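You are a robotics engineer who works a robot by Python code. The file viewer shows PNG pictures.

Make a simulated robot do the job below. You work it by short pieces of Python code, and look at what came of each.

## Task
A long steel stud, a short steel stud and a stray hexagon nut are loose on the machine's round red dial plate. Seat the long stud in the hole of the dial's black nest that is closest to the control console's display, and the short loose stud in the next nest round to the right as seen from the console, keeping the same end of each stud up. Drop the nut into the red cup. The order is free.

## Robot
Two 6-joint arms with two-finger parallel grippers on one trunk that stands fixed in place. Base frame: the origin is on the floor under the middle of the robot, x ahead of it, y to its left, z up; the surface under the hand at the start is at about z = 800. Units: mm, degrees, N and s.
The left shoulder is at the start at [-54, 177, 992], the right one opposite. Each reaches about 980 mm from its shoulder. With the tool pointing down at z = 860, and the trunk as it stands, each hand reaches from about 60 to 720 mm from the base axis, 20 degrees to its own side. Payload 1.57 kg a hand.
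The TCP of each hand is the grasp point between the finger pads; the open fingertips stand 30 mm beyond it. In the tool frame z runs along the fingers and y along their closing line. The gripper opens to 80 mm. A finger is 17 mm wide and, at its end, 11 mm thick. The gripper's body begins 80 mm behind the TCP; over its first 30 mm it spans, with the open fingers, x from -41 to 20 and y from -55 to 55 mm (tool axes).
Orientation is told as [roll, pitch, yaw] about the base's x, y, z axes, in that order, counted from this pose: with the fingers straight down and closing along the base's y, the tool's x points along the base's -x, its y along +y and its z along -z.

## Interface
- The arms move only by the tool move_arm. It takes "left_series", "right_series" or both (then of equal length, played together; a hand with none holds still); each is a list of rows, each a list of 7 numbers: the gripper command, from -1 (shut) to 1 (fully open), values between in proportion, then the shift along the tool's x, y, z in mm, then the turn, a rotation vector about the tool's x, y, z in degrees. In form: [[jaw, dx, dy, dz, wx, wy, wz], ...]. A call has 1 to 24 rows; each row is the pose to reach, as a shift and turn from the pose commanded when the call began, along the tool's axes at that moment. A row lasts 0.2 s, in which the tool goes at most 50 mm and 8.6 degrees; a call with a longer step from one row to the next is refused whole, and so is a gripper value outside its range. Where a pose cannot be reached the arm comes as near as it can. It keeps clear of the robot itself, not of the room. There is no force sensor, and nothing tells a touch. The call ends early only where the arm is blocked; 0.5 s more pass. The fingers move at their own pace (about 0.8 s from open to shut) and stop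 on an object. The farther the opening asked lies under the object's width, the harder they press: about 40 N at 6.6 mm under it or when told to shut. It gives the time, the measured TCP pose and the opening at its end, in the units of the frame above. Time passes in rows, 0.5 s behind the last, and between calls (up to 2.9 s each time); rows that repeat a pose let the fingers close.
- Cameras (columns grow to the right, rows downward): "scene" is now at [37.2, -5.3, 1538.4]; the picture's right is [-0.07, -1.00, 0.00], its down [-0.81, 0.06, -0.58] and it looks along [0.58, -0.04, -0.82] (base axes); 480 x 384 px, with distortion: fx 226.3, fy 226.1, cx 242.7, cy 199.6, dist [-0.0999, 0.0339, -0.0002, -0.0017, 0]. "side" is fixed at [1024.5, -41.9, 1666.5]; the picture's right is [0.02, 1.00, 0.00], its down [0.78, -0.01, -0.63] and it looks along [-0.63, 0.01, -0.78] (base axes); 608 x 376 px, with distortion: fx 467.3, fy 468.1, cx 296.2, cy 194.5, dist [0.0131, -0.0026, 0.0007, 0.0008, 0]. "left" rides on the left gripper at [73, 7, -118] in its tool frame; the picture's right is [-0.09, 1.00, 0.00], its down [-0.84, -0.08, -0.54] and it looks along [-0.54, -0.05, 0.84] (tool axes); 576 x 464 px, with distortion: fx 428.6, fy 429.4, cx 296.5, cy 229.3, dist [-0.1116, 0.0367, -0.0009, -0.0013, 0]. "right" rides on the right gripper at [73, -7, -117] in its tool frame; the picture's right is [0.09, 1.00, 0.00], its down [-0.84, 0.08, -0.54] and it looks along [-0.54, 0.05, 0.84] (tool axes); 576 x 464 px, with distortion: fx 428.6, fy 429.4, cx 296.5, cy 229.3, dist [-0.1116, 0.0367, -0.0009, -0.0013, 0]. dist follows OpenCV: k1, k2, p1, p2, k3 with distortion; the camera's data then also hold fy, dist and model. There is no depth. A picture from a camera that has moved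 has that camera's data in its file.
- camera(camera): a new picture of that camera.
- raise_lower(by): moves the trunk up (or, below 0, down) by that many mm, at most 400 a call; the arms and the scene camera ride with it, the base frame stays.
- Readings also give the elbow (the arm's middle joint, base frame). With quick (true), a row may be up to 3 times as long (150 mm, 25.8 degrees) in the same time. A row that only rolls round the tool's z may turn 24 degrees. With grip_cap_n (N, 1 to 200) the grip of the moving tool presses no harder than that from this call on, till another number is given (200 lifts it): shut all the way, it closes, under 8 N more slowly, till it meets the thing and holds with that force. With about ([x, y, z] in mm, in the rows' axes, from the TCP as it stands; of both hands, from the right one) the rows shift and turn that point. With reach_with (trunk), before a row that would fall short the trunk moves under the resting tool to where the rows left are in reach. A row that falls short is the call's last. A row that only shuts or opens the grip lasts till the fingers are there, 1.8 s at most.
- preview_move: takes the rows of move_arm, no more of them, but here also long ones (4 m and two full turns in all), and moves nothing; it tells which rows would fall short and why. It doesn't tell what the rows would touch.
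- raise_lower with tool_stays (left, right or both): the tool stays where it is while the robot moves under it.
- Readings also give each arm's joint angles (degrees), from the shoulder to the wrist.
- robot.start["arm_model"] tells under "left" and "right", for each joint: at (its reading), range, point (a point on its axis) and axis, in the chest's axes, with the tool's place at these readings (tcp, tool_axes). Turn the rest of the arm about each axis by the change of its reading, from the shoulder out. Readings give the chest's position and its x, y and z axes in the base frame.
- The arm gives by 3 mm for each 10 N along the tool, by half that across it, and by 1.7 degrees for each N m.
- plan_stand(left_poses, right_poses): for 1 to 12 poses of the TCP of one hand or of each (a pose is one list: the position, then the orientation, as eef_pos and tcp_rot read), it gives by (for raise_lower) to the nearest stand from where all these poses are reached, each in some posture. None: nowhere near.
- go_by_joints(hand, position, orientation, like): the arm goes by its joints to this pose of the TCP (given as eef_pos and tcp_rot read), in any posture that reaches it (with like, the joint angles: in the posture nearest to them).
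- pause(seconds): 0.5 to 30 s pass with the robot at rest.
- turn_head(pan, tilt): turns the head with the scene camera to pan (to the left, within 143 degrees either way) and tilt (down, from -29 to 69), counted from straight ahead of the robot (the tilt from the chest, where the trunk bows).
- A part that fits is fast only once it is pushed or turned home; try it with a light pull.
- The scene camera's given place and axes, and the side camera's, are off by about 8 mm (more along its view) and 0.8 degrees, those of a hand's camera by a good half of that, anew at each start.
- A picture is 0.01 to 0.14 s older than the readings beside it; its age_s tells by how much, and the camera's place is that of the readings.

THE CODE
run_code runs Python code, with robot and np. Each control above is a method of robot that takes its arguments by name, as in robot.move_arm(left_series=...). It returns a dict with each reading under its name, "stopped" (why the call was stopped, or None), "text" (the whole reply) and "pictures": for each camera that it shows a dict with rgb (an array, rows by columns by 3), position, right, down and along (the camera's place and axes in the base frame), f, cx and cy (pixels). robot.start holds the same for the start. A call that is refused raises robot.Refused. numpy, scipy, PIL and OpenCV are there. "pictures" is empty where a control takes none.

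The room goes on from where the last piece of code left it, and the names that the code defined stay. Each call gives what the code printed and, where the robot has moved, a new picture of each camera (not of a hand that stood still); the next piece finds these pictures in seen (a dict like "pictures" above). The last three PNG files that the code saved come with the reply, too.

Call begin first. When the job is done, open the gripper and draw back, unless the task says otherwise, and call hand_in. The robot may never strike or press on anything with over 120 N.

Request:
begin()

```text
The code runs in /workdir/runs/start0.
clock: 0.0
left_eef_pos: [516.6, 181.2, 1215.8]
left_tcp_rot: [0.1, -0.1, 0.0]
left_gripper_width: 79.8
left_joint angles: [0.6, 32.2, 0.0, 43.7, 0.1, 81.8, -0.6]
left_elbow: [167.3, 181.3, 1256.6]
right_eef_pos: [473.7, -159.7, 1183.6]
right_tcp_rot: [0.0, 0.0, 0.1]
right_gripper_width: 79.7
right_joint angles: [-2.1, 14.4, 0.0, 62.0, -0.3, 81.8, 2.1]
right_elbow: [78.1, -172.1, 1308.1]
trunk travel left (down, up): [-275.0, 53.0]
chest position: [-83.9, 1.2, 996.7]
chest axes: [[0.9899, 0.0, -0.1418], [0.0, 1.0, 0.0], [0.1418, 0.0, 0.9899]]
head pan, tilt: [-3.9, 54.6]
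at 0 s; pictures: scene, right, left, side
```

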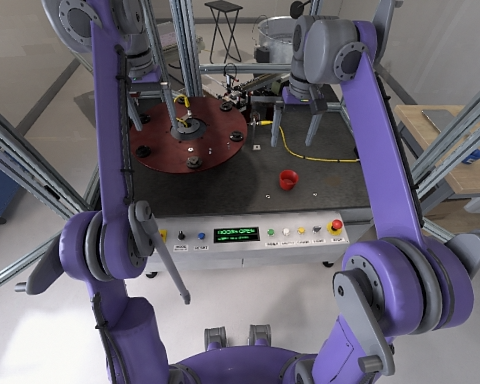

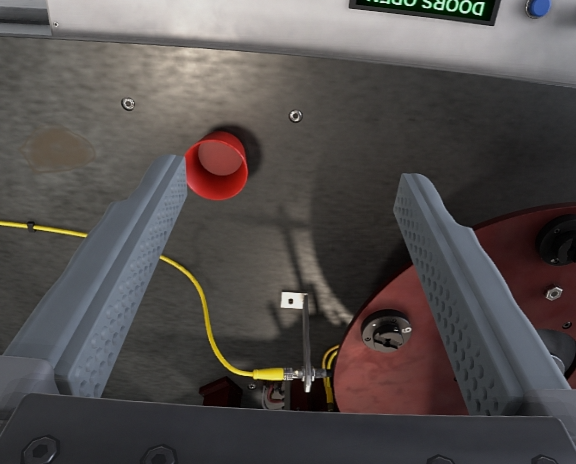

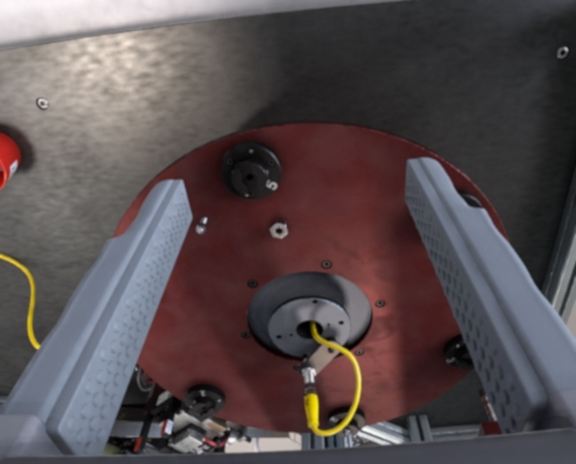

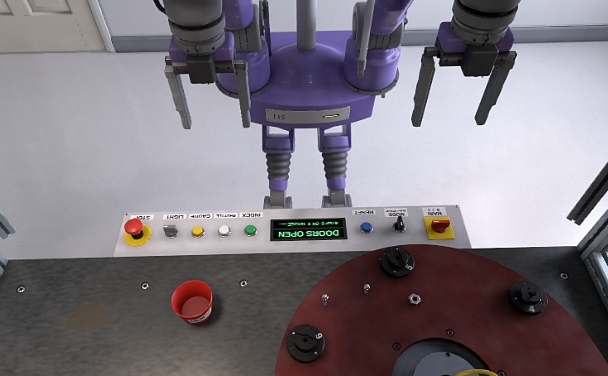

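```python
import cv2, json
from PIL import Image
S=robot.start
print(S.keys())
print(S['text'])
for k,v in S['pictures'].items():
    print(k,{a:(b if a!='rgb' else b.shape) for a,b in v.items()})
print(S['arm_model'])
def save(img,name,scale=1,box=None):
    if box is not None:
        x0,y0,x1,y1=box; img=img[y0:y1,x0:x1]
    im=Image.fromarray(img); im=im.resize((int(im.width*scale),int(im.height*scale)),Image.LANCZOS); im.save(name)
save(S['pictures']['side']['rgb'],'a.png',4,(260,200,600,376))
save(S['pictures']['scene']['rgb'],'b.png',5,(110,70,370,260))
save(S['pictures']['left']['rgb'],'c.png',2)
```

```text
dict_keys(['stopped', 'text', 'clock', 'left_eef_pos', 'left_tcp_rot', 'left_gripper_width', 'left_joint angles', 'left_elbow', 'right_eef_pos', 'right_tcp_rot', 'right_gripper_width', 'right_joint angles', 'right_elbow', 'trunk travel left (down, up)', 'chest position', 'chest axes', 'head pan, tilt', 'pictures', 'arm_model'])
clock: 0.0
left_eef_pos: [516.6, 181.2, 1215.8]
left_tcp_rot: [0.1, -0.1, 0.0]
left_gripper_width: 79.8
left_joint angles: [0.6, 32.2, 0.0, 43.7, 0.1, 81.8, -0.6]
left_elbow: [167.3, 181.3, 1256.6]
right_eef_pos: [473.7, -159.7, 1183.6]
right_tcp_rot: [0.0, 0.0, 0.1]
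right_gripper_width: 79.7
right_joint angles: [-2.1, 14.4, 0.0, 62.0, -0.3, 81.8, 2.1]
right_elbow: [78.1, -172.1, 1308.1]
trunk travel left (down, up): [-275.0, 53.0]
chest position: [-83.9, 1.2, 996.7]
chest axes: [[0.9899, 0.0, -0.1418], [0.0, 1.0, 0.0], [0.1418, 0.0, 0.9899]]
head pan, tilt: [-3.9, 54.6]
scene {'position': array([  37.2,   -5.3, 1538.4]), 'right': array([-0.0682, -0.9977,  0.    ]), 'down': array([-0.8134,  0.0556, -0.5791]), 'along': array([ 0.5778, -0.0395, -0.8153]), 'f': 226.3, 'cx': 242.7, 'cy': 199.6, 'fy': 226.1, 'dist': array([-0.0999,  0.0339, -0.0002, -0.0017,  0.    ]), 'model': 'radial', 'age_s': 0.034, 'rgb': (384, 480, 3)}
right {'position': array([ 401.2, -167.6, 1299.5]), 'right': array([-0.0929,  0.9957, -0.0012]), 'down': array([0.836 , 0.0786, 0.543 ]), 'along': array([ 0.5407,  0.0494, -0.8398]), 'f': 428.6, 'cx': 296.5, 'cy': 229.3, 'fy': 429.4, 'dist': array([-0.1116,  0.0367, -0.0009, -0.0013,  0.    ]), 'model': 'radial', 'age_s': 0.046, 'rgb': (464, 576, 3)}
left {'position': array([ 442.9,  188.7, 1332.6]), 'right': array([ 0.0924,  0.9957, -0.0011]), 'down': array([ 0.8369, -0.0771,  0.5419]), 'along': array([ 0.5395, -0.051 , -0.8405]), 'f': 428.6, 'cx': 296.5, 'cy': 229.3, 'fy': 429.4, 'dist': array([-0.1116,  0.0367, -0.0009, -0.0013,  0.    ]), 'model': 'radial', 'age_s': 0.036, 'rgb': (464, 576, 3)}
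side {'position': array([1024.5,  -41.9, 1666.5]), 'right': array([0.0155, 0.9999, 0.    ]), 'down': array([ 0.7776, -0.012 , -0.6287]), 'along': array([-0.6286,  0.0097, -0.7777]), 'f': 467.3, 'cx': 296.2, 'cy': 194.5, 'fy': 468.1, 'dist': array([ 0.0131, -0.0026,  0.0007,  0.0008,  0.    ]), 'model': 'radial', 'age_s': 0.099, 'rgb': (376, 608, 3)}
{'left': {'at': [0.57, 32.17, 0.0, 43.67, 0.08, 81.85, -0.58], 'range': [[-129.0, 129.0], [-52.0, 84.0], [0.0, 0.0], [28.0, 167.0], [-164.0, 164.0], [-115.0, 115.0], [-172.0, 172.0]], 'point': [[30.0, 176.6, -161.9], [30.0, 176.6, 0.0], [84.8, 177.1, 87.1], [212.7, 178.4, 290.5], [431.5, 180.6, 519.6], [531.5, 181.6, 519.6], [540.7, 181.6, 455.3]], 'axis': [[0.0, 0.0, 1.0], [0.0, 0.0, 0.0], [0.0, 0.0, 0.0], [0.0, 0.0, 0.0], [-1.0, -0.01, 0.0], [-0.01, 0.9999, -0.0014], [-0.1418, 0.0, 0.9899]], 'slides': [False, False, False, False, False, False, False], 'tcp': [562.7, 181.6, 301.9], 'tool_axes': [[-0.9899, 0.0, -0.1418], [0.0, 1.0, 0.0], [0.1418, 0.0, -0.9899]]}, 'right': {'at': [-2.08, 14.4, 0.0, 62.01, -0.3, 81.83, 2.1], 'range': [[-129.0, 129.0], [-52.0, 84.0], [0.0, 0.0], [28.0, 167.0], [-164.0, 164.0], [-115.0, 115.0], [-172.0, 172.0]], 'point': [[30.0, -176.6, -161.9], [30.0, -176.6, 0.0], [55.6, -175.6, 99.7], [115.3, -173.5, 332.4], [394.9, -163.3, 481.1], [494.8, -159.7, 481.1], [504.1, -159.7, 416.7]], 'axis': [[0.0, 0.0, -1.0], [0.0, 0.0, 0.0], [0.0, 0.0, 0.0], [0.0, 0.0, 0.0], [0.9994, 0.0363, 0.0], [-0.0363, 0.9993, -0.0052], [0.1422, 0.0, -0.9898]], 'slides': [False, False, False, False, False, False, False], 'tcp': [526.1, -159.7, 263.3], 'tool_axes': [[-0.9898, 0.0, -0.1422], [0.0, 1.0, 0.0], [0.1422, 0.0, -0.9898]]}}
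at 0 s; pictures: a.png, b.png, c.png
```

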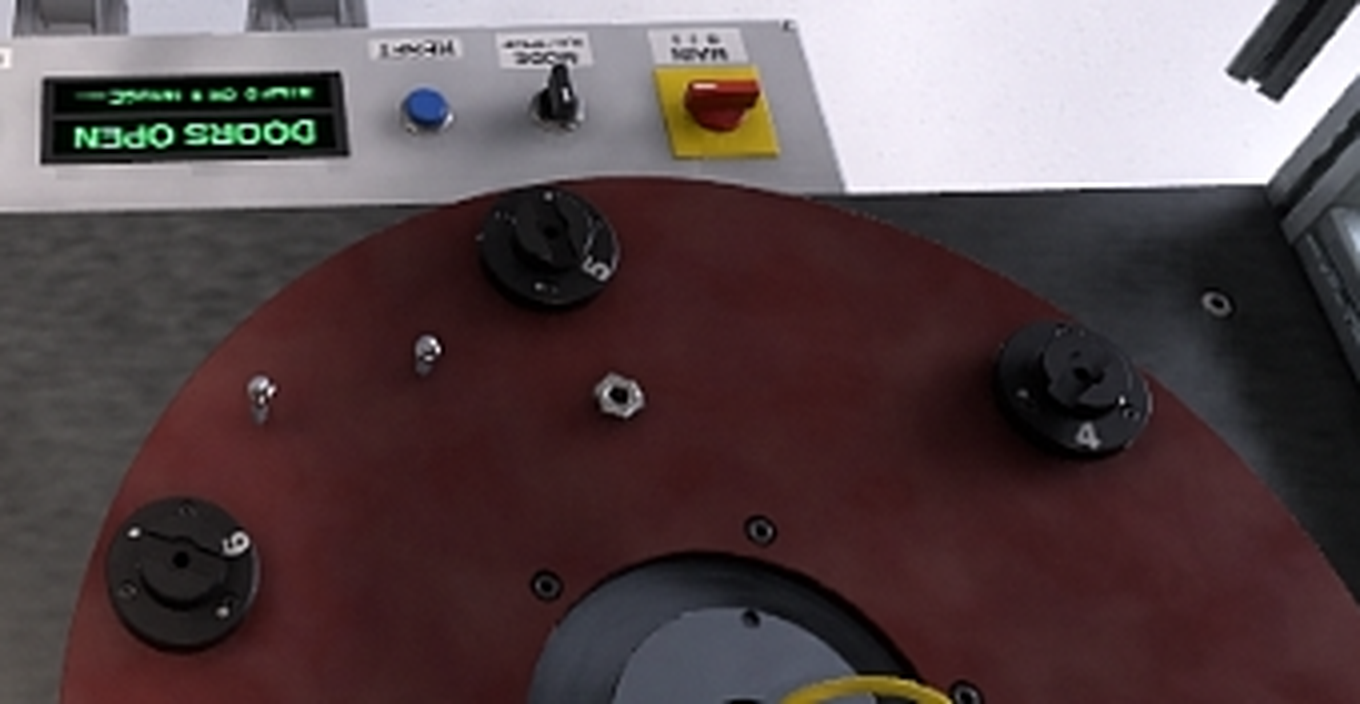

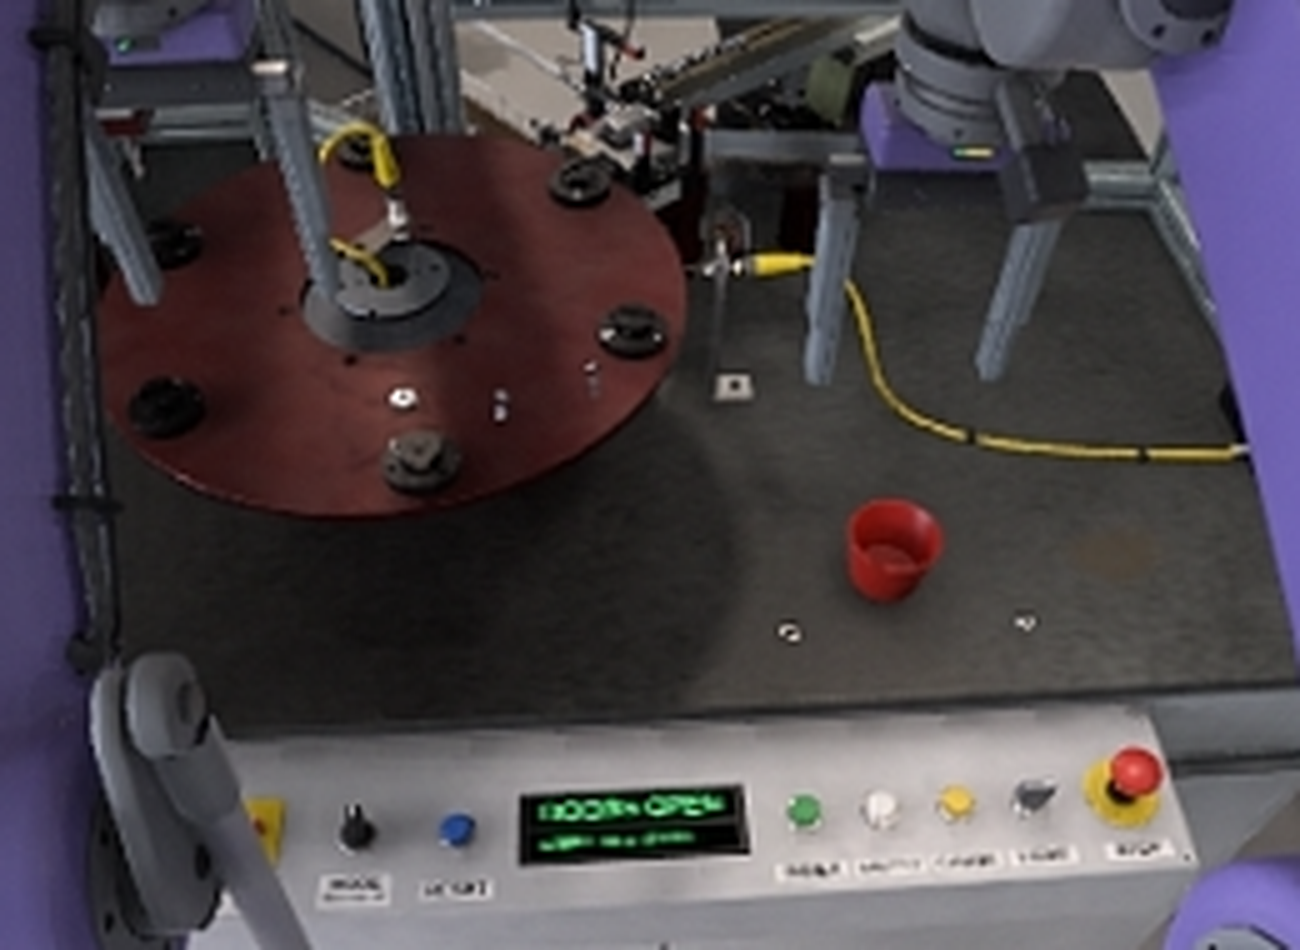

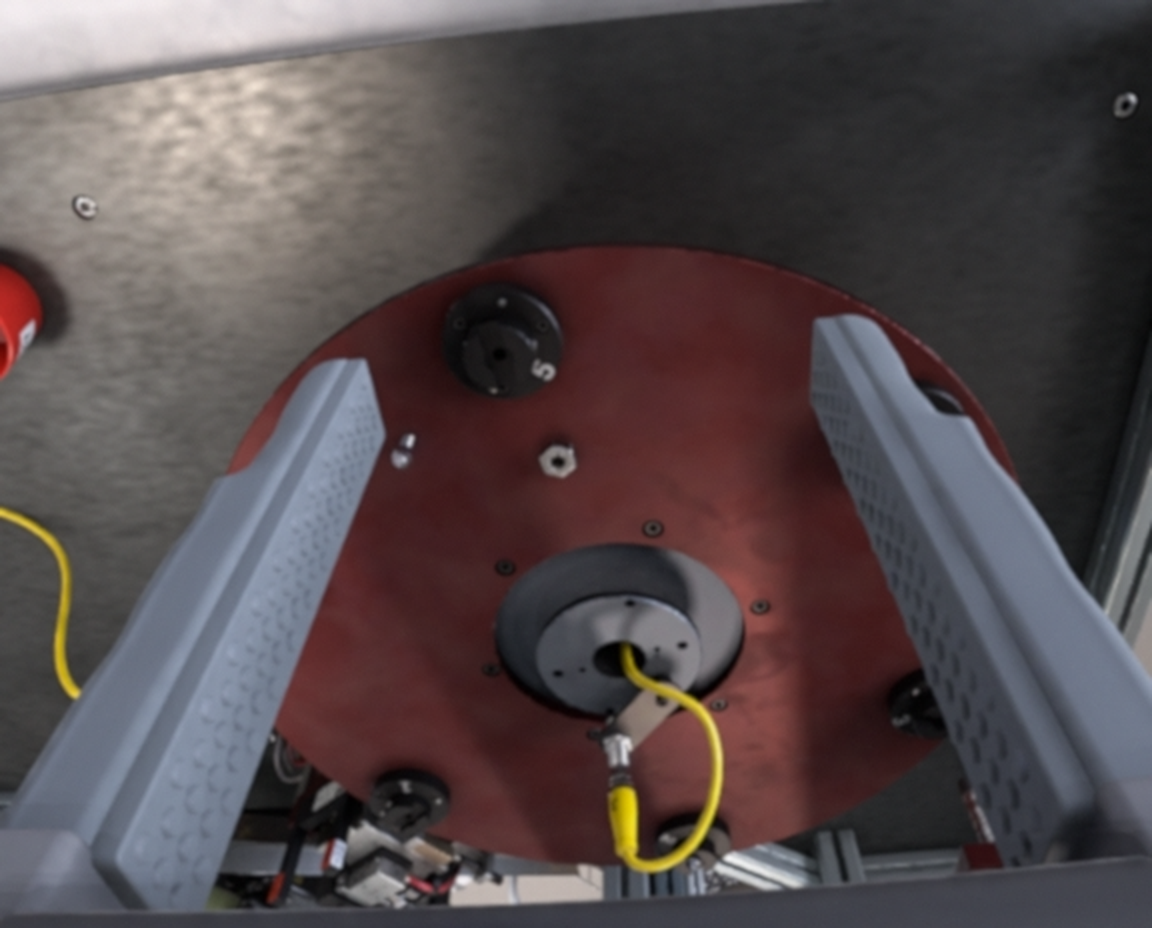

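```python
from scipy.spatial.transform import Rotation as Rot
def K_of(c): return np.array([[c['f'],0,c['cx']],[0,c.get('fy',c['f']),c['cy']],[0,0,1.]])
def Rc(c): return np.array([c['right'],c['down'],c['along']])
def ray(c,u,v):
    p=cv2.undistortPointsIter(np.array([[[u,v]]],float),K_of(c),np.array(c['dist']),None,None,(3,100,1e-9))[0,0]
    d=Rc(c).T@np.array([p[0],p[1],1.]); return np.array(c['position'],float),d/np.linalg.norm(d)
def proj(c,P):
    P=np.atleast_2d(np.array(P,float)); q=(P-c['position'])@Rc(c).T
    uv,_=cv2.projectPoints(q,np.zeros(3),np.zeros(3),K_of(c),np.array(c['dist'])); return uv[:,0,:].squeeze()
def onz(c,u,v,z):
    o,d=ray(c,u,v); return o+d*(z-o[2])/d[2]
def tri(obs):
    A=np.zeros((3,3));b=np.zeros(3)
    rs=[ray(*o) for o in obs]
    for o,d in rs:
        M=np.eye(3)-np.outer(d,d);A+=M;b+=M@o
    P=np.linalg.solve(A,b)
    return P,[round(float(np.linalg.norm(np.cross(P-o,d))),2) for o,d in rs]
P0=S['pictures']
sd=lambda x,y:(P0['side'],260+(x+.5)/4-.5,200+(y+.5)/4-.5)
sc=lambda x,y:(P0['scene'],110+(x+.5)/5-.5,70+(y+.5)/5-.5)
lf=lambda x,y:(P0['left'],(x+.5)/2-.5,(y+.5)/2-.5)
rt=lambda x,y:(P0['right'],x,y)
np.set_printoptions(precision=2,suppress=True,linewidth=160)
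print('nut',tri([sd(619,395),sc(403,398),lf(558,461),rt(554,294)]))
print('nest5',tri([sd(551,232),sc(420,450),lf(500,354)]))
print('nest6',tri([sd(181,559),sc(632,322),rt(389,337)]))
print('studA top',tri([sd(428,346),sc(502,396),lf(402,459)]))
print('studB top',tri([sd(261,387),sc(590,367)]))
print('cup',tri([(P0['side'],191,299),sc(894,533),rt(216,170)]))
print('disp',tri([(P0['side'],308,229),sc(634,822)]))
print('bolt',tri([(P0['side'],244,283),sc(790,632),rt(295,116),lf(85,207)]))
print('centre',tri([sc(392,272),lf(619,657)]))
save(P0['right']['rgb'],'a.png',2)
save(P0['scene']['rgb'],'b.png',3)
save(P0['side']['rgb'],'c.png',2)
```

```text
nut (array([680.45, 148.23, 964.  ]), [8.33, 5.86, 1.25, 7.98])
nest5 (array([610.89, 130.77, 982.44]), [5.18, 4.98, 2.92])
nest6 (array([748.08, -28.27, 972.12]), [3.91, 3.76, 5.45])
studA top (array([662.84,  73.95, 981.29]), [4.28, 4.13, 2.66])
studB top (array([684.32,   7.24, 988.29]), [1.55, 1.55])
cup (array([ 619.18, -234.47,  856.33]), [0.4, 6.34, 6.63])
disp (array([415.71,  -6.78, 787.86]), [1.19, 1.19])
bolt (array([ 561.82, -146.16,  808.62]), [4.5, 5.7, 9.03, 1.27])
centre (array([813.56, 165.41, 980.3 ]), [6.61, 6.61])
at 0 s; pictures: a.png, b.png, c.png
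```

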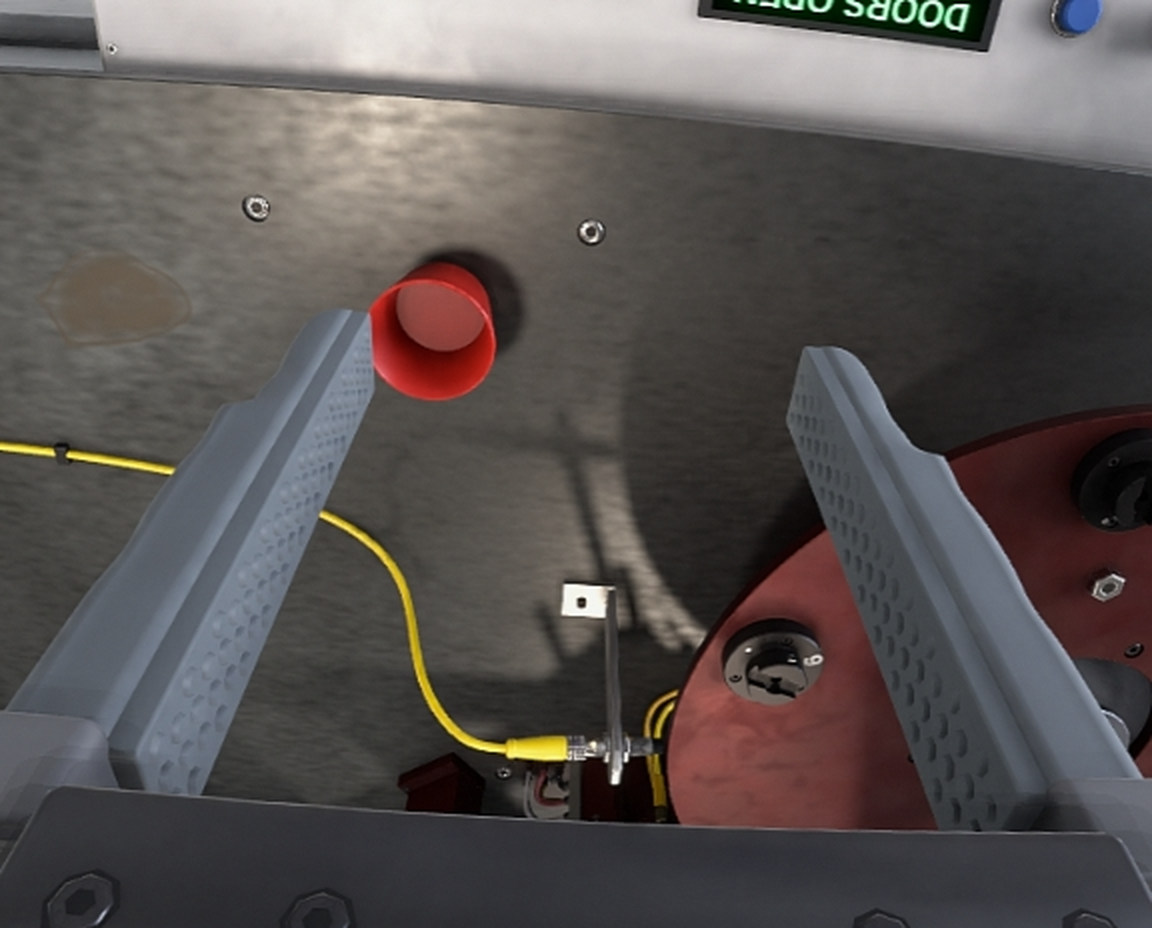

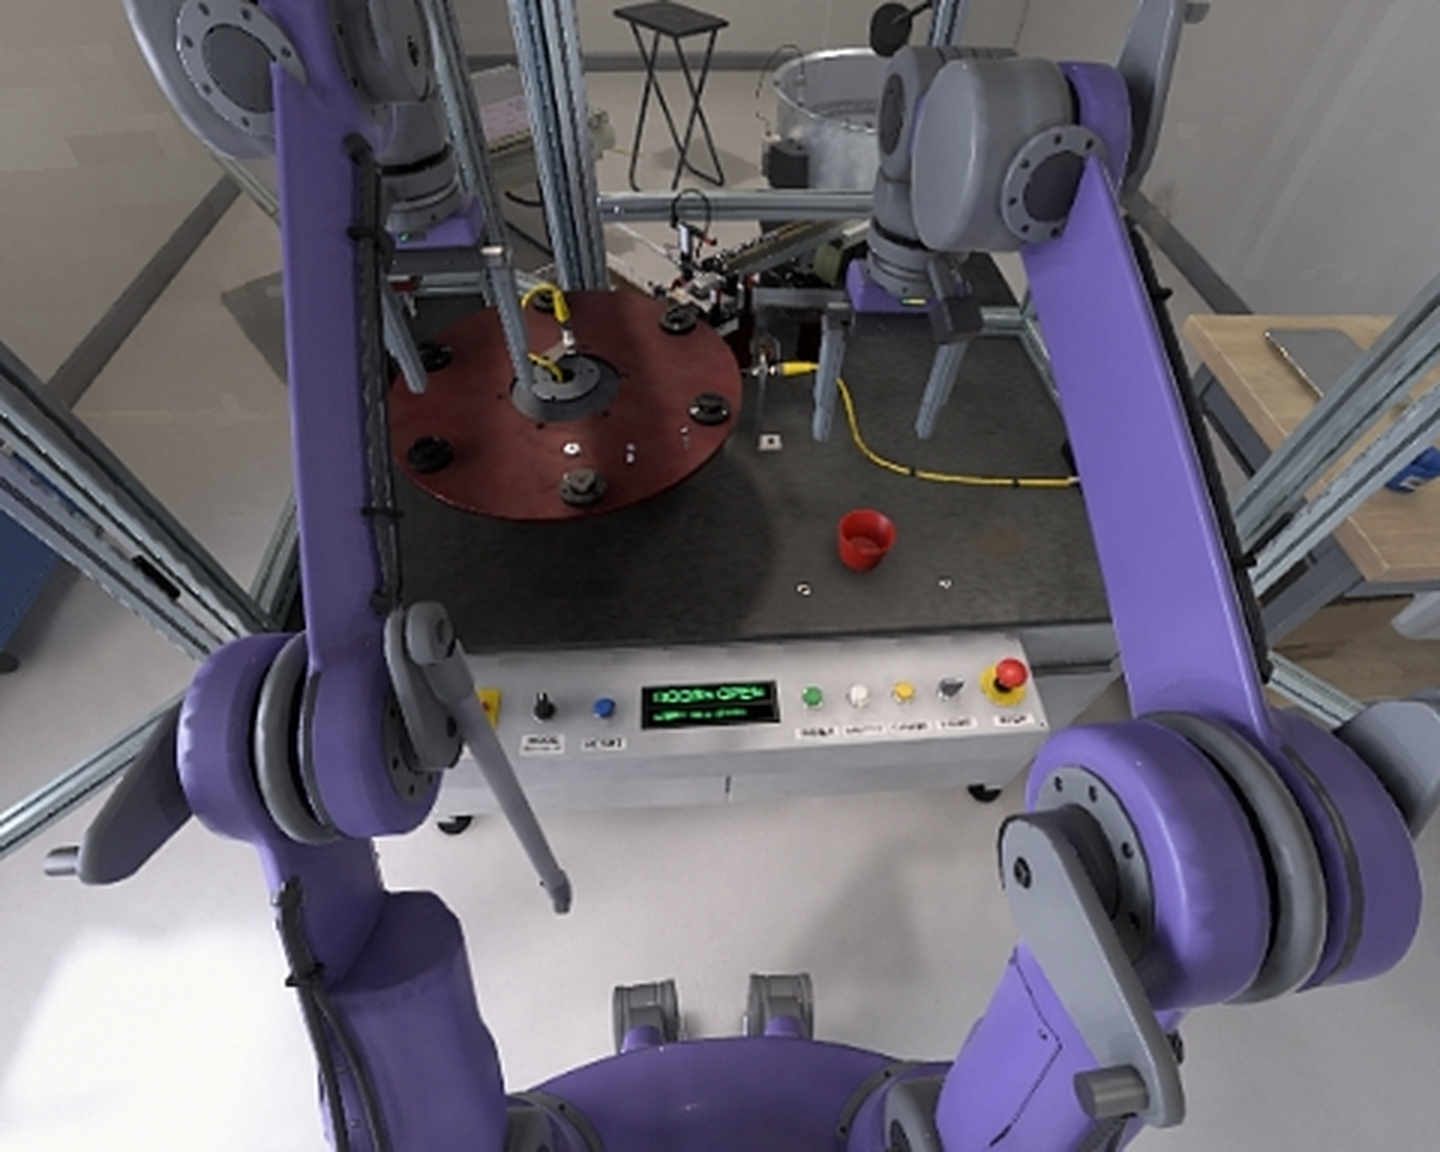

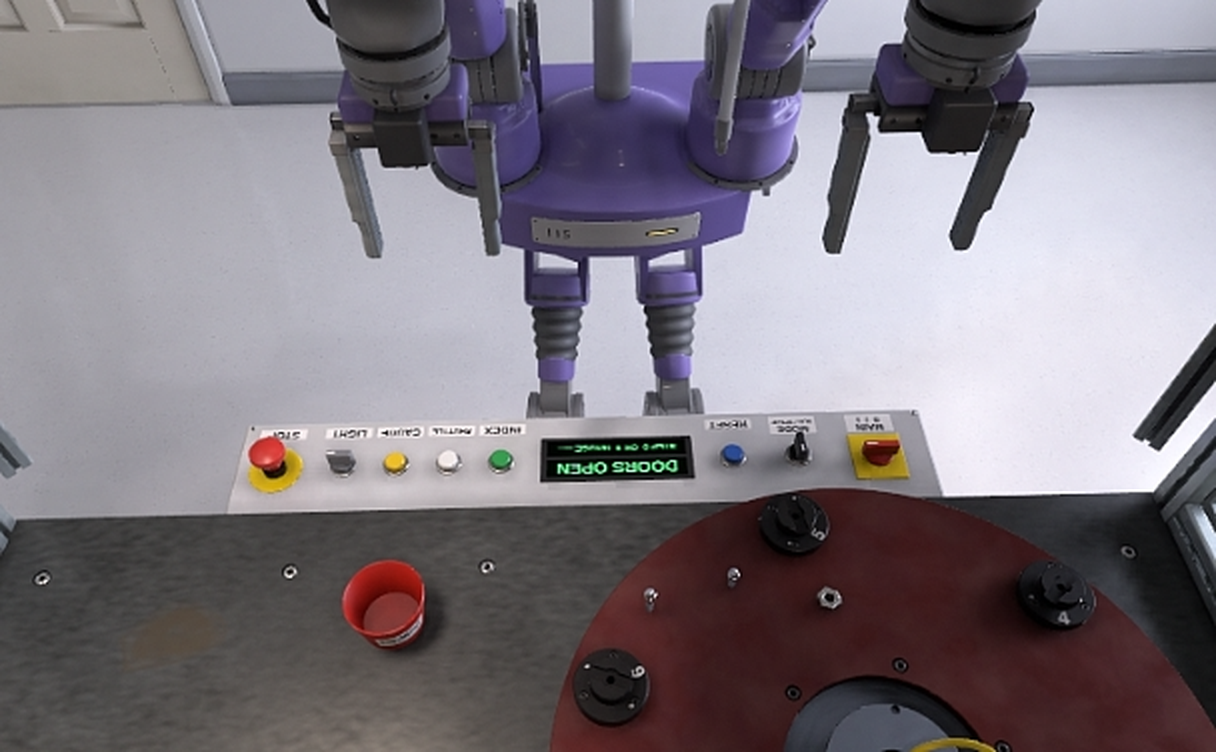

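```python
R0=np.diag([-1.,1,-1])
def Rof(rpy): return Rot.from_euler('xyz',rpy,degrees=True).as_matrix()@R0
def rpy_of(R): return Rot.from_matrix(R@R0.T).as_euler('xyz',degrees=True)
last=dict(S)
def pose(h,r=None):
    r=r or last
    return np.array(r[h+'_eef_pos'],float),Rof(r[h+'_tcp_rot'])
pts={'A':(663,74,1000),'B':(684,7,1000),'n5':(611,131,1020),'n6':(748,-28,1020),'n6up':(748,-28,1070),'nut':(680,148,990),'cup':(619,-234,910)}
for k,p in pts.items():
    for h in ('left','right'):
        try:
            r=robot.plan_stand(**{h+'_poses':[list(p)+[0,0,0]]})
            print(k,h,r['text'])
        except Exception as e: print(k,h,'ERR',e)
```

```text
A left by: None
A right by: None
B left by: None
B right by: None
n5 left by: 0.0
n5 right by: None
n6 left by: None
n6 right by: None
n6up left by: None
n6up right by: None
nut left by: None
nut right by: None
cup left by: None
cup right by: 0.0
at 0 s; pictures: scene, side
```

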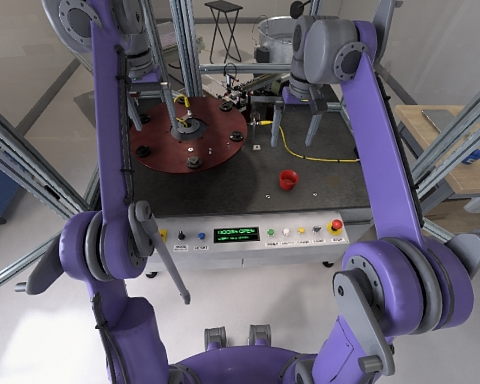

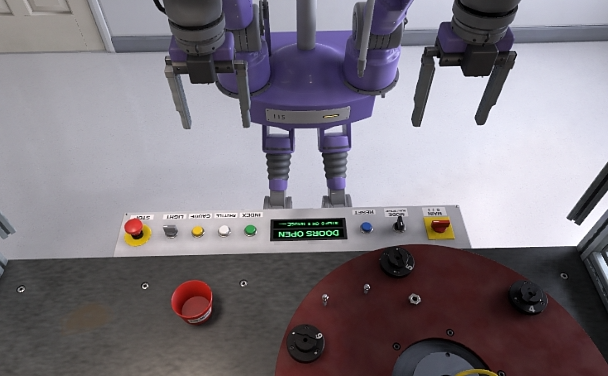

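```python
for k,p in pts.items():
    for h in ('left','right'):
        out=[]
        for pitch in (-10,-15,-20,-25,-30,-40,-50):
            r=robot.plan_stand(**{h+'_poses':[list(p)+[0,pitch,0]]})
            out.append((pitch,r.get('by')))
        print(k,h,out)
```

```text
A left [(-10, None), (-15, 0.0), (-20, 0.0), (-25, 0.0), (-30, 0.0), (-40, 0.0), (-50, 0.0)]
A right [(-10, None), (-15, None), (-20, None), (-25, 0.0), (-30, 0.0), (-40, 0.0), (-50, 0.0)]
B left [(-10, None), (-15, None), (-20, 0.0), (-25, 0.0), (-30, 0.0), (-40, 0.0), (-50, 0.0)]
B right [(-10, None), (-15, None), (-20, 0.0), (-25, 0.0), (-30, 0.0), (-40, 0.0), (-50, 0.0)]
n5 left [(-10, 0.0), (-15, 0.0), (-20, 0.0), (-25, 0.0), (-30, 0.0), (-40, 0.0), (-50, 0.0)]
n5 right [(-10, None), (-15, None), (-20, None), (-25, None), (-30, None), (-40, None), (-50, 0.0)]
n6 left [(-10, None), (-15, None), (-20, None), (-25, None), (-30, None), (-40, 0.0), (-50, 0.0)]
n6 right [(-10, None), (-15, None), (-20, None), (-25, None), (-30, None), (-40, 0.0), (-50, 0.0)]
n6up left [(-10, None), (-15, None), (-20, None), (-25, None), (-30, None), (-40, None), (-50, 0.0)]
n6up right [(-10, None), (-15, None), (-20, None), (-25, None), (-30, None), (-40, 0.0), (-50, 0.0)]
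nut left [(-10, None), (-15, 0.0), (-20, 0.0), (-25, 0.0), (-30, 0.0), (-40, 0.0), (-50, 0.0)]
nut right [(-10, None), (-15, None), (-20, None), (-25, None), (-30, None), (-40, None), (-50, 0.0)]
cup left [(-10, None), (-15, None), (-20, None), (-25, None), (-30, 0.0), (-40, 0.0), (-50, 0.0)]
cup right [(-10, 0.0), (-15, 0.0), (-20, 0.0), (-25, 0.0), (-30, 0.0), (-40, 0.0), (-50, 0.0)]
at 0 s; pictures: scene, side
```

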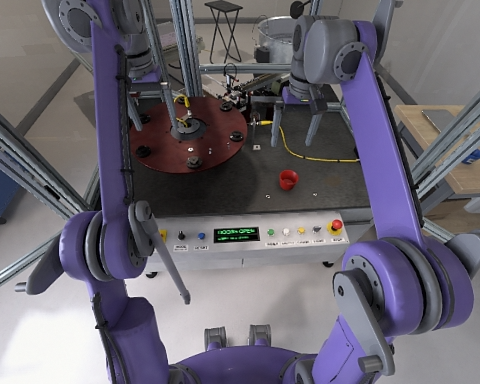

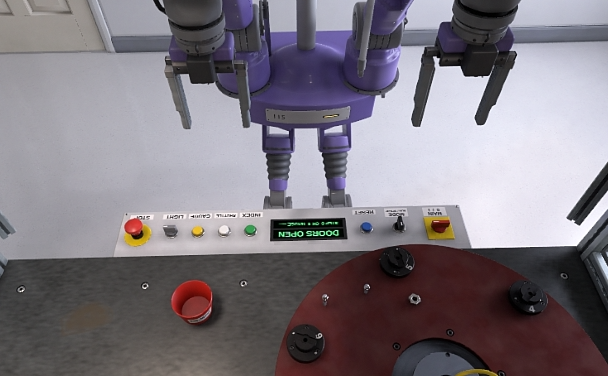

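```python
cmd={h:pose(h,S) for h in ('left','right')}
jaw={'left':1.,'right':1.}
shots=[]   # (name, hand, pic, tcp pos, tcp R)
def rows_to(h,p,R,j=None,mm=25,deg=5,start=None,n=None):
    p0,Ra=start or cmd[h]
    d=Ra.T@(np.array(p,float)-p0); w=Rot.from_matrix(Ra.T@R).as_rotvec(degrees=True)
    n=n or int(max(1,np.ceil(np.linalg.norm(d)/mm),np.ceil(np.linalg.norm(w)/deg)))
    j=jaw[h] if j is None else j
    return [[float(j)]+list(map(float,d*i/n))+list(map(float,w*i/n)) for i in range(1,n+1)]
def report(h,r):
    p,R=pose(h,r)
    print(h,'t=%.1f'%r['clock'],'pos',p,'rpy',np.array(r[h+'_tcp_rot']),'w',r[h+'_gripper_width'],'err',p-cmd[h][0],'stop',r['stopped'],'q',r[h+'_joint angles'])
def move(h,p,rpy=None,j=None,mm=25,deg=5,hold=0,check=True,quiet=False,**kw):
    global last
    R=cmd[h][1] if rpy is None else (Rof(rpy) if np.ndim(rpy)==1 else rpy)
    p=np.array(p,float)
    rows=rows_to(h,p,R,j,mm,deg)
    if len(rows)+hold>24:
        p0,Ra=cmd[h]; w=Rot.from_matrix(Ra.T@R).as_rotvec()
        r=move(h,(p0+p)/2,Ra@Rot.from_rotvec(w/2).as_matrix(),j,mm,deg,0,check,True,**kw)
        if r is None or r['stopped']: return r
        return move(h,p,R,j,mm,deg,hold,check,quiet,**kw)
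    if check:
        pv=robot.preview_move(**{h+'_series':rows})
        if 'short' in pv['text'] and 'no row' not in pv['text'].lower():
            print('PREVIEW',pv['text']); return None
    rows=rows+[rows[-1]]*hold
    r=robot.move_arm(**{h+'_series':rows},**kw)
    last=r; cmd[h]=(p,R)
    if j is not None: jaw[h]=j
    if r['stopped']:
        print('STOPPED',r['text']); report(h,r); cmd[h]=pose(h,r)
    elif not quiet: report(h,r)
    return r
pv=robot.preview_move(left_series=rows_to('left',(580,100,1090),Rof([0,-10,0])))
print({k:v for k,v in pv.items() if k!='pictures'})
pv=robot.preview_move(left_series=rows_to('left',(780,100,1090),Rof([0,-10,0])))
print({k:v for k,v in pv.items() if k!='pictures'})
```

```text
{'stopped': None, 'text': 'every row is in reach', 'every row is in reach': ''}
{'stopped': None, 'text': "left hand would fall short: row 1, 2, 3, 4, 5, 6, 7, 8, 9, 10, 11, 12, 13 (row 1: the arm can't take that pose from this posture; short by 6.0 mm and 0.0 degrees; no clear posture reaches the last pose from here; with reach_with the robot looks for a place from which the rows are in reach)", 'left hand would fall short': "row 1, 2, 3, 4, 5, 6, 7, 8, 9, 10, 11, 12, 13 (row 1: the arm can't take that pose from this posture; short by 6.0 mm and 0.0 degrees; no clear posture reaches the last pose from here; with reach_with the robot looks for a place from which the rows are in reach)"}
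at 0 s; pictures: scene, side
```

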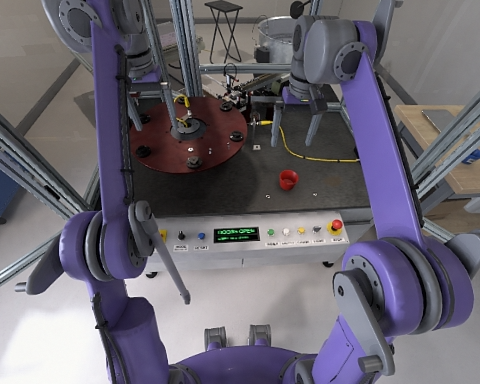

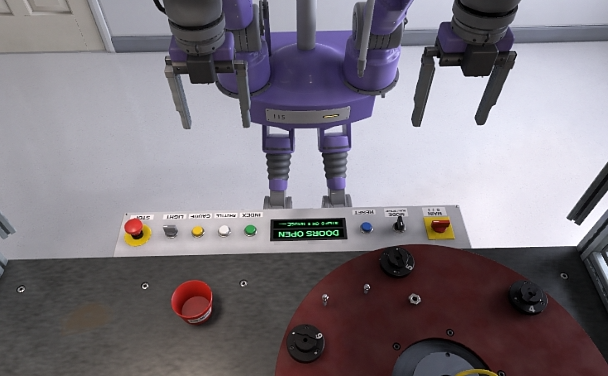

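```python
def snap(h,name=None):
    r=robot.camera(camera=h)
    c=r['pictures'][h]
    rr=r if h+'_eef_pos' in r else last
    p,R=pose(h,rr) if h in('left','right') else (None,None)
    s=dict(c); s.update(hand=h,tp=p,tR=R,name=name)
    shots.append(s); print('shot',len(shots)-1,h,name)
    return s
r=move('left',(580,100,1090),[0,-10,0],hold=2)
print(r['text']); print(r['pictures'].keys())
s=snap('left')
save(s['rgb'],'a.png',2)
```

```text
left t=2.0 pos [ 578.9  100.9 1090.2] rpy [  0.  -10.1   0.1] w 79.8 err [-1.1  0.9  0.2] stop None q [-8.0, 24.7, 0.0, 74.8, -2.7, 72.0, 8.5]
clock: 2.0
left_eef_pos: [578.9, 100.9, 1090.2]
left_tcp_rot: [0.0, -10.1, 0.1]
left_gripper_width: 79.8
left_joint angles: [-8.0, 24.7, 0.0, 74.8, -2.7, 72.0, 8.5]
left_elbow: [131.9, 158.5, 1279.7]
right_eef_pos: [473.6, -159.6, 1183.7]
right_tcp_rot: [0.0, 0.0, 0.1]
right_gripper_width: 79.7
right_joint angles: [-2.1, 14.4, 0.0, 62.0, -0.3, 81.8, 2.1]
right_elbow: [78.1, -172.1, 1308.1]
left joints allow a turn about the tool's z of: [180.0, -160.0]
trunk travel left (down, up): [-275.0, 53.0]
chest position: [-84.0, 1.3, 996.6]
chest axes: [[0.9899, 0.0, -0.1417], [0.0, 1.0, -0.0001], [0.1417, 0.0001, 0.9899]]
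head pan, tilt: [-3.9, 54.6]
dict_keys([])
shot 0 left None
at 2 s; pictures: scene, left, side, a.png
```

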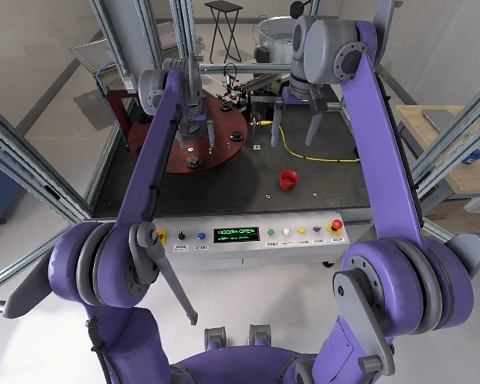

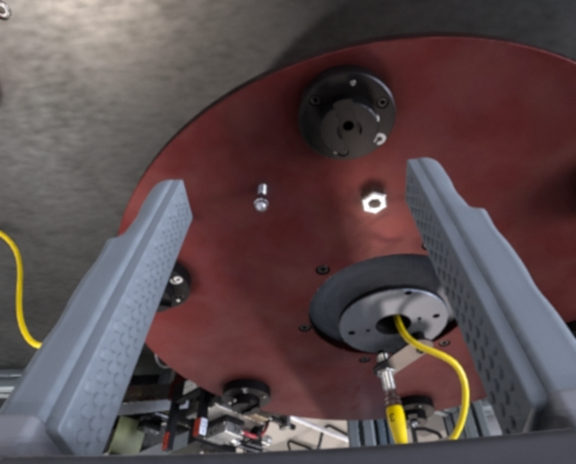

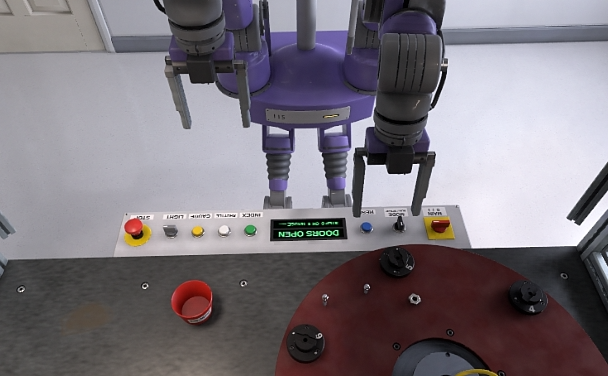

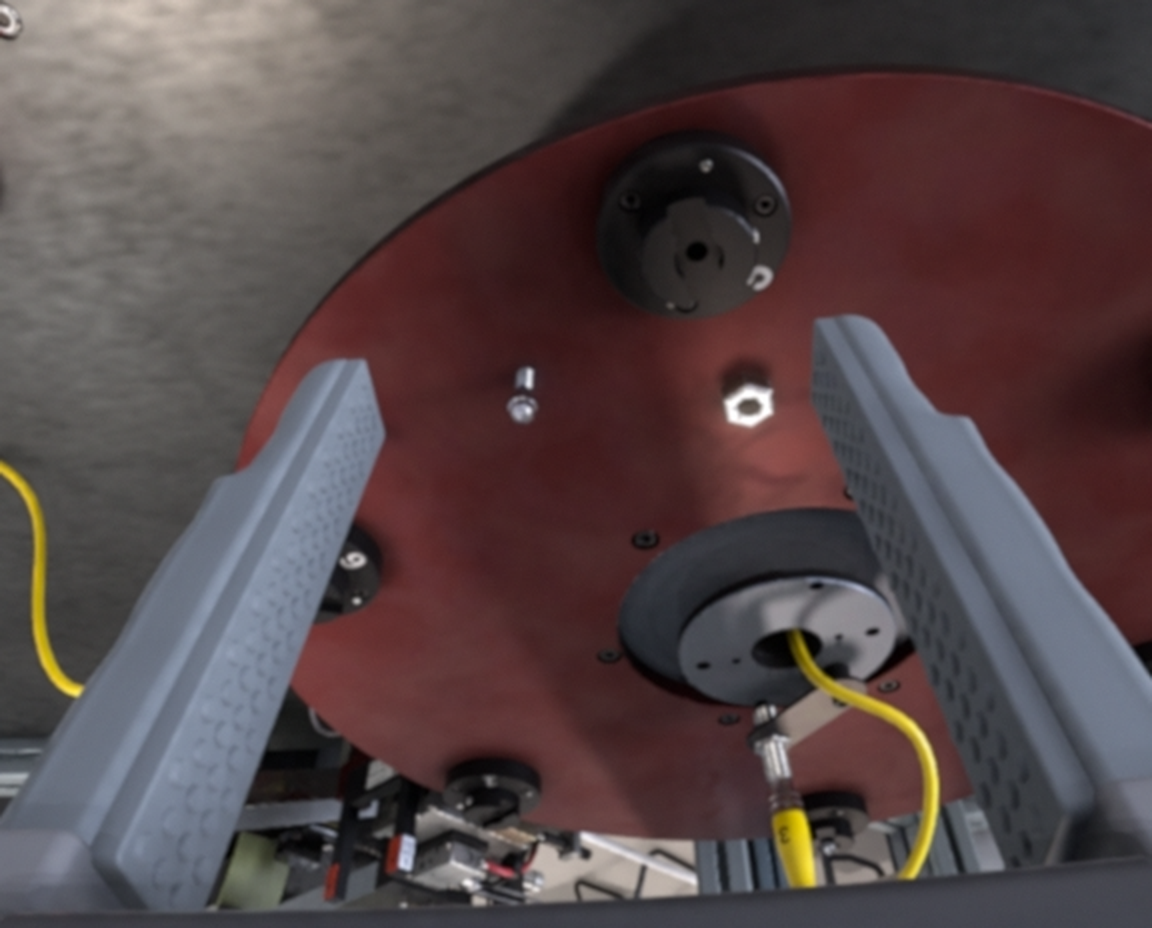

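```python
r=move('left',(610,45,1060),[0,-22,0],hold=2); s=snap('left'); save(s['rgb'],'a.png',2)
r=move('left',(665,40,1050),[0,-42,0],hold=2); s=snap('left'); save(s['rgb'],'b.png',2)
r=move('left',(640,70,1055),[0,-30,-35],hold=2); s=snap('left'); save(s['rgb'],'c.png',2)
```

```text
left t=3.2 pos [ 610.1   45.7 1059.6] rpy [ -0.2 -21.9   0.2] w 79.8 err [ 0.1  0.7 -0.4] stop None q [-13.7, 23.7, 0.0, 83.3, -7.7, 60.8, 15.9]
shot 1 left None
left t=4.8 pos [ 664.3   39.5 1049.8] rpy [ -0.1 -41.7   0.3] w 79.8 err [-0.7 -0.5 -0.2] stop None q [-14.3, 23.3, 0.0, 92.6, -16.4, 42.2, 21.8]
shot 2 left None
left t=6.9 pos [ 640.2   69.6 1056.8] rpy [  0.  -30.  -35.1] w 79.8 err [ 0.2 -0.4  1.8] stop None q [-4.4, 25.5, 0.0, 85.2, 17.1, 56.7, -37.1]
shot 3 left None
at 7 s; pictures: scene, left, side, a.png, b.png, c.png
```

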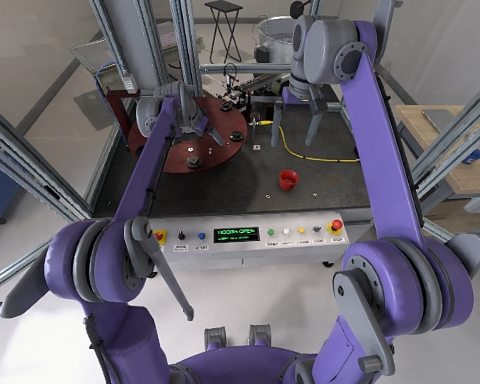

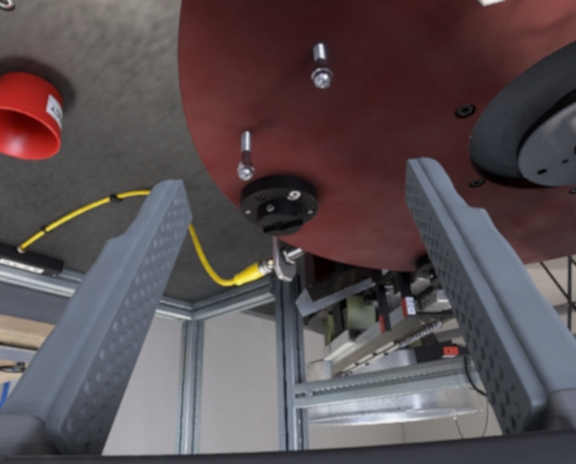

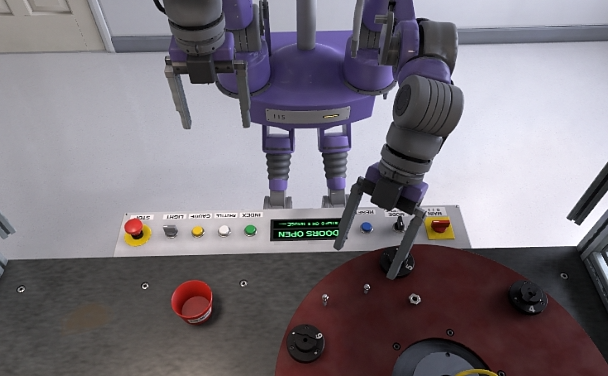

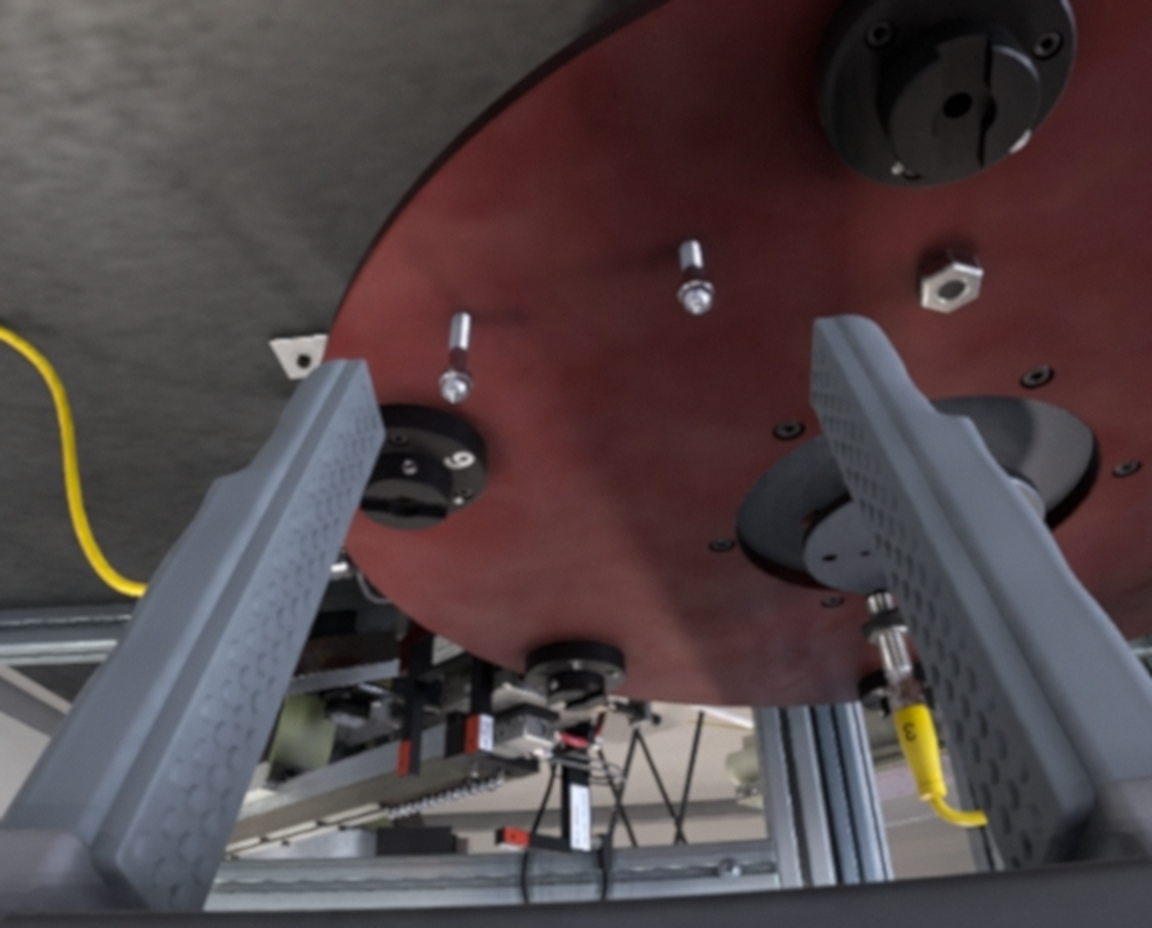

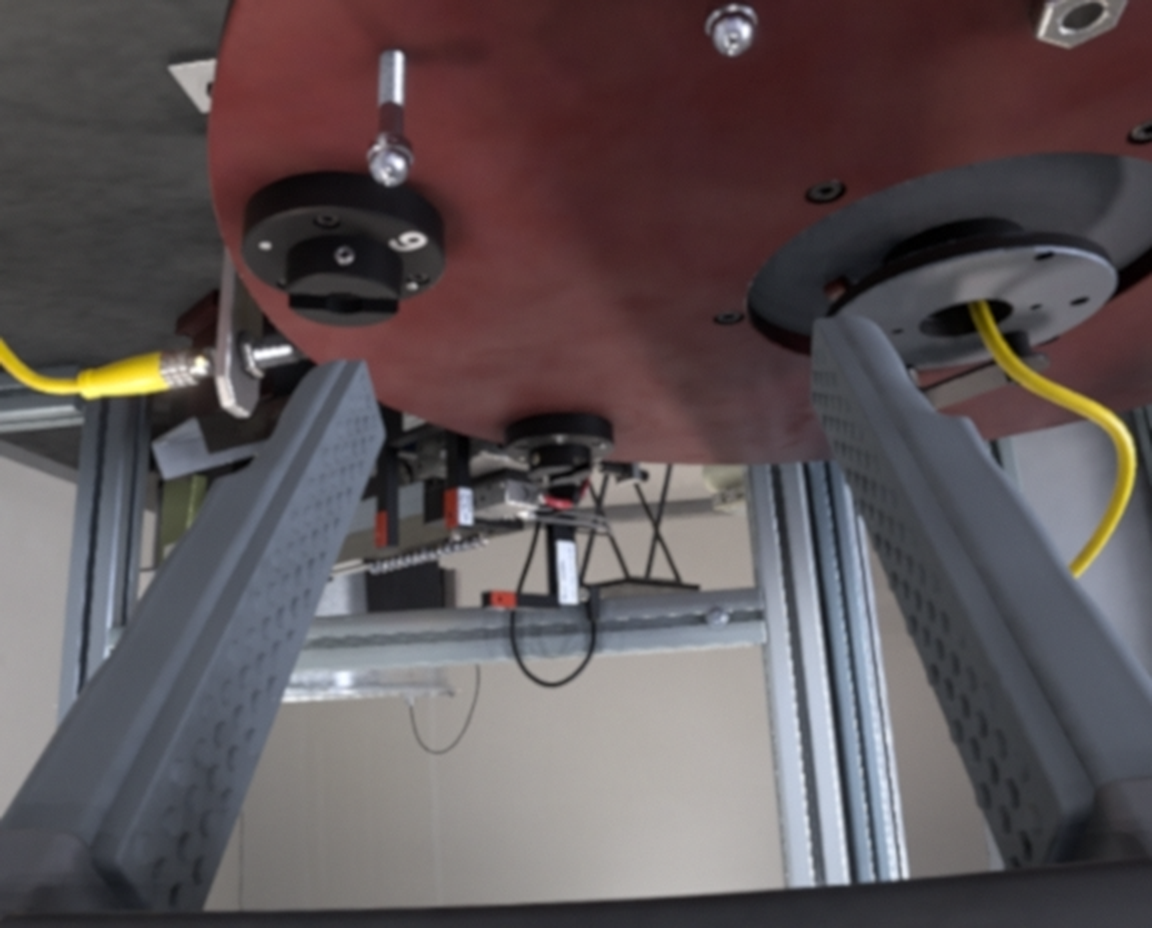

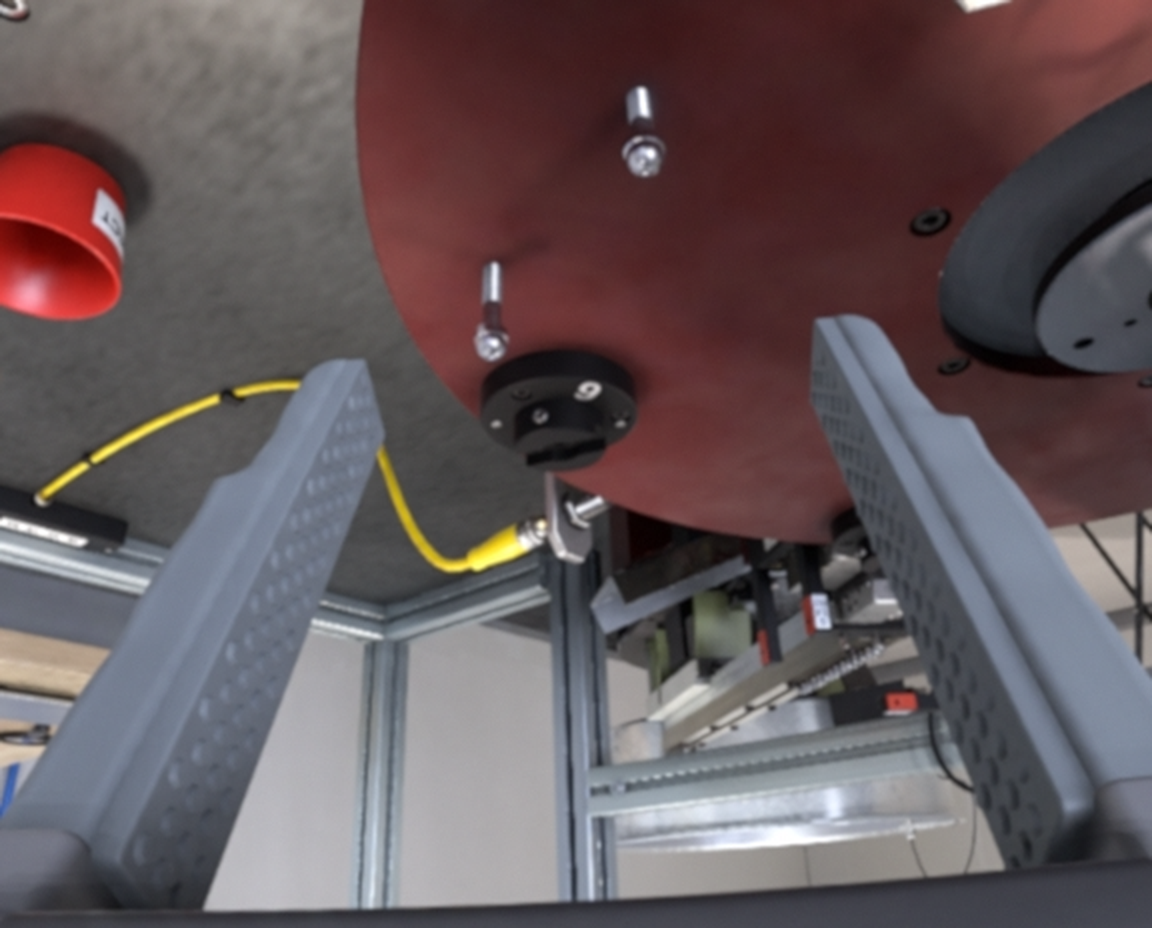

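```python
r=move('left',(620,115,1060),[0,-25,25],hold=2); s=snap('left'); save(s['rgb'],'a.png',2)
r=move('left',(590,125,1050),[0,-5,0],hold=2); s=snap('left'); save(s['rgb'],'b.png',2)
r=move('left',(600,110,1060),[0,-12,-50],hold=2); s=snap('left'); save(s['rgb'],'c.png',2)
```

```text
left t=10.0 pos [ 619.   115.8 1060.5] rpy [  0.1 -24.8  25. ] w 79.8 err [-1.   0.8  0.5] stop None q [-10.4, 24.1, 0.0, 83.6, -17.5, 62.4, 40.6]
shot 4 left None
left t=11.9 pos [ 590.3  125.1 1049.5] rpy [-0.3 -4.8 -0.3] w 79.8 err [ 0.3  0.1 -0.5] stop None q [-4.9, 30.0, 0.0, 78.1, -0.9, 77.0, 4.8]
shot 5 left None
left t=14.8 pos [ 598.9  109.  1060.1] rpy [ -0.3 -12.  -49.9] w 79.8 err [-1.1 -1.   0.1] stop None q [-3.0, 29.8, 0.0, 77.1, 8.8, 74.0, -48.9]
shot 6 left None
at 15 s; pictures: scene, left, side, a.png, b.png, c.png
```

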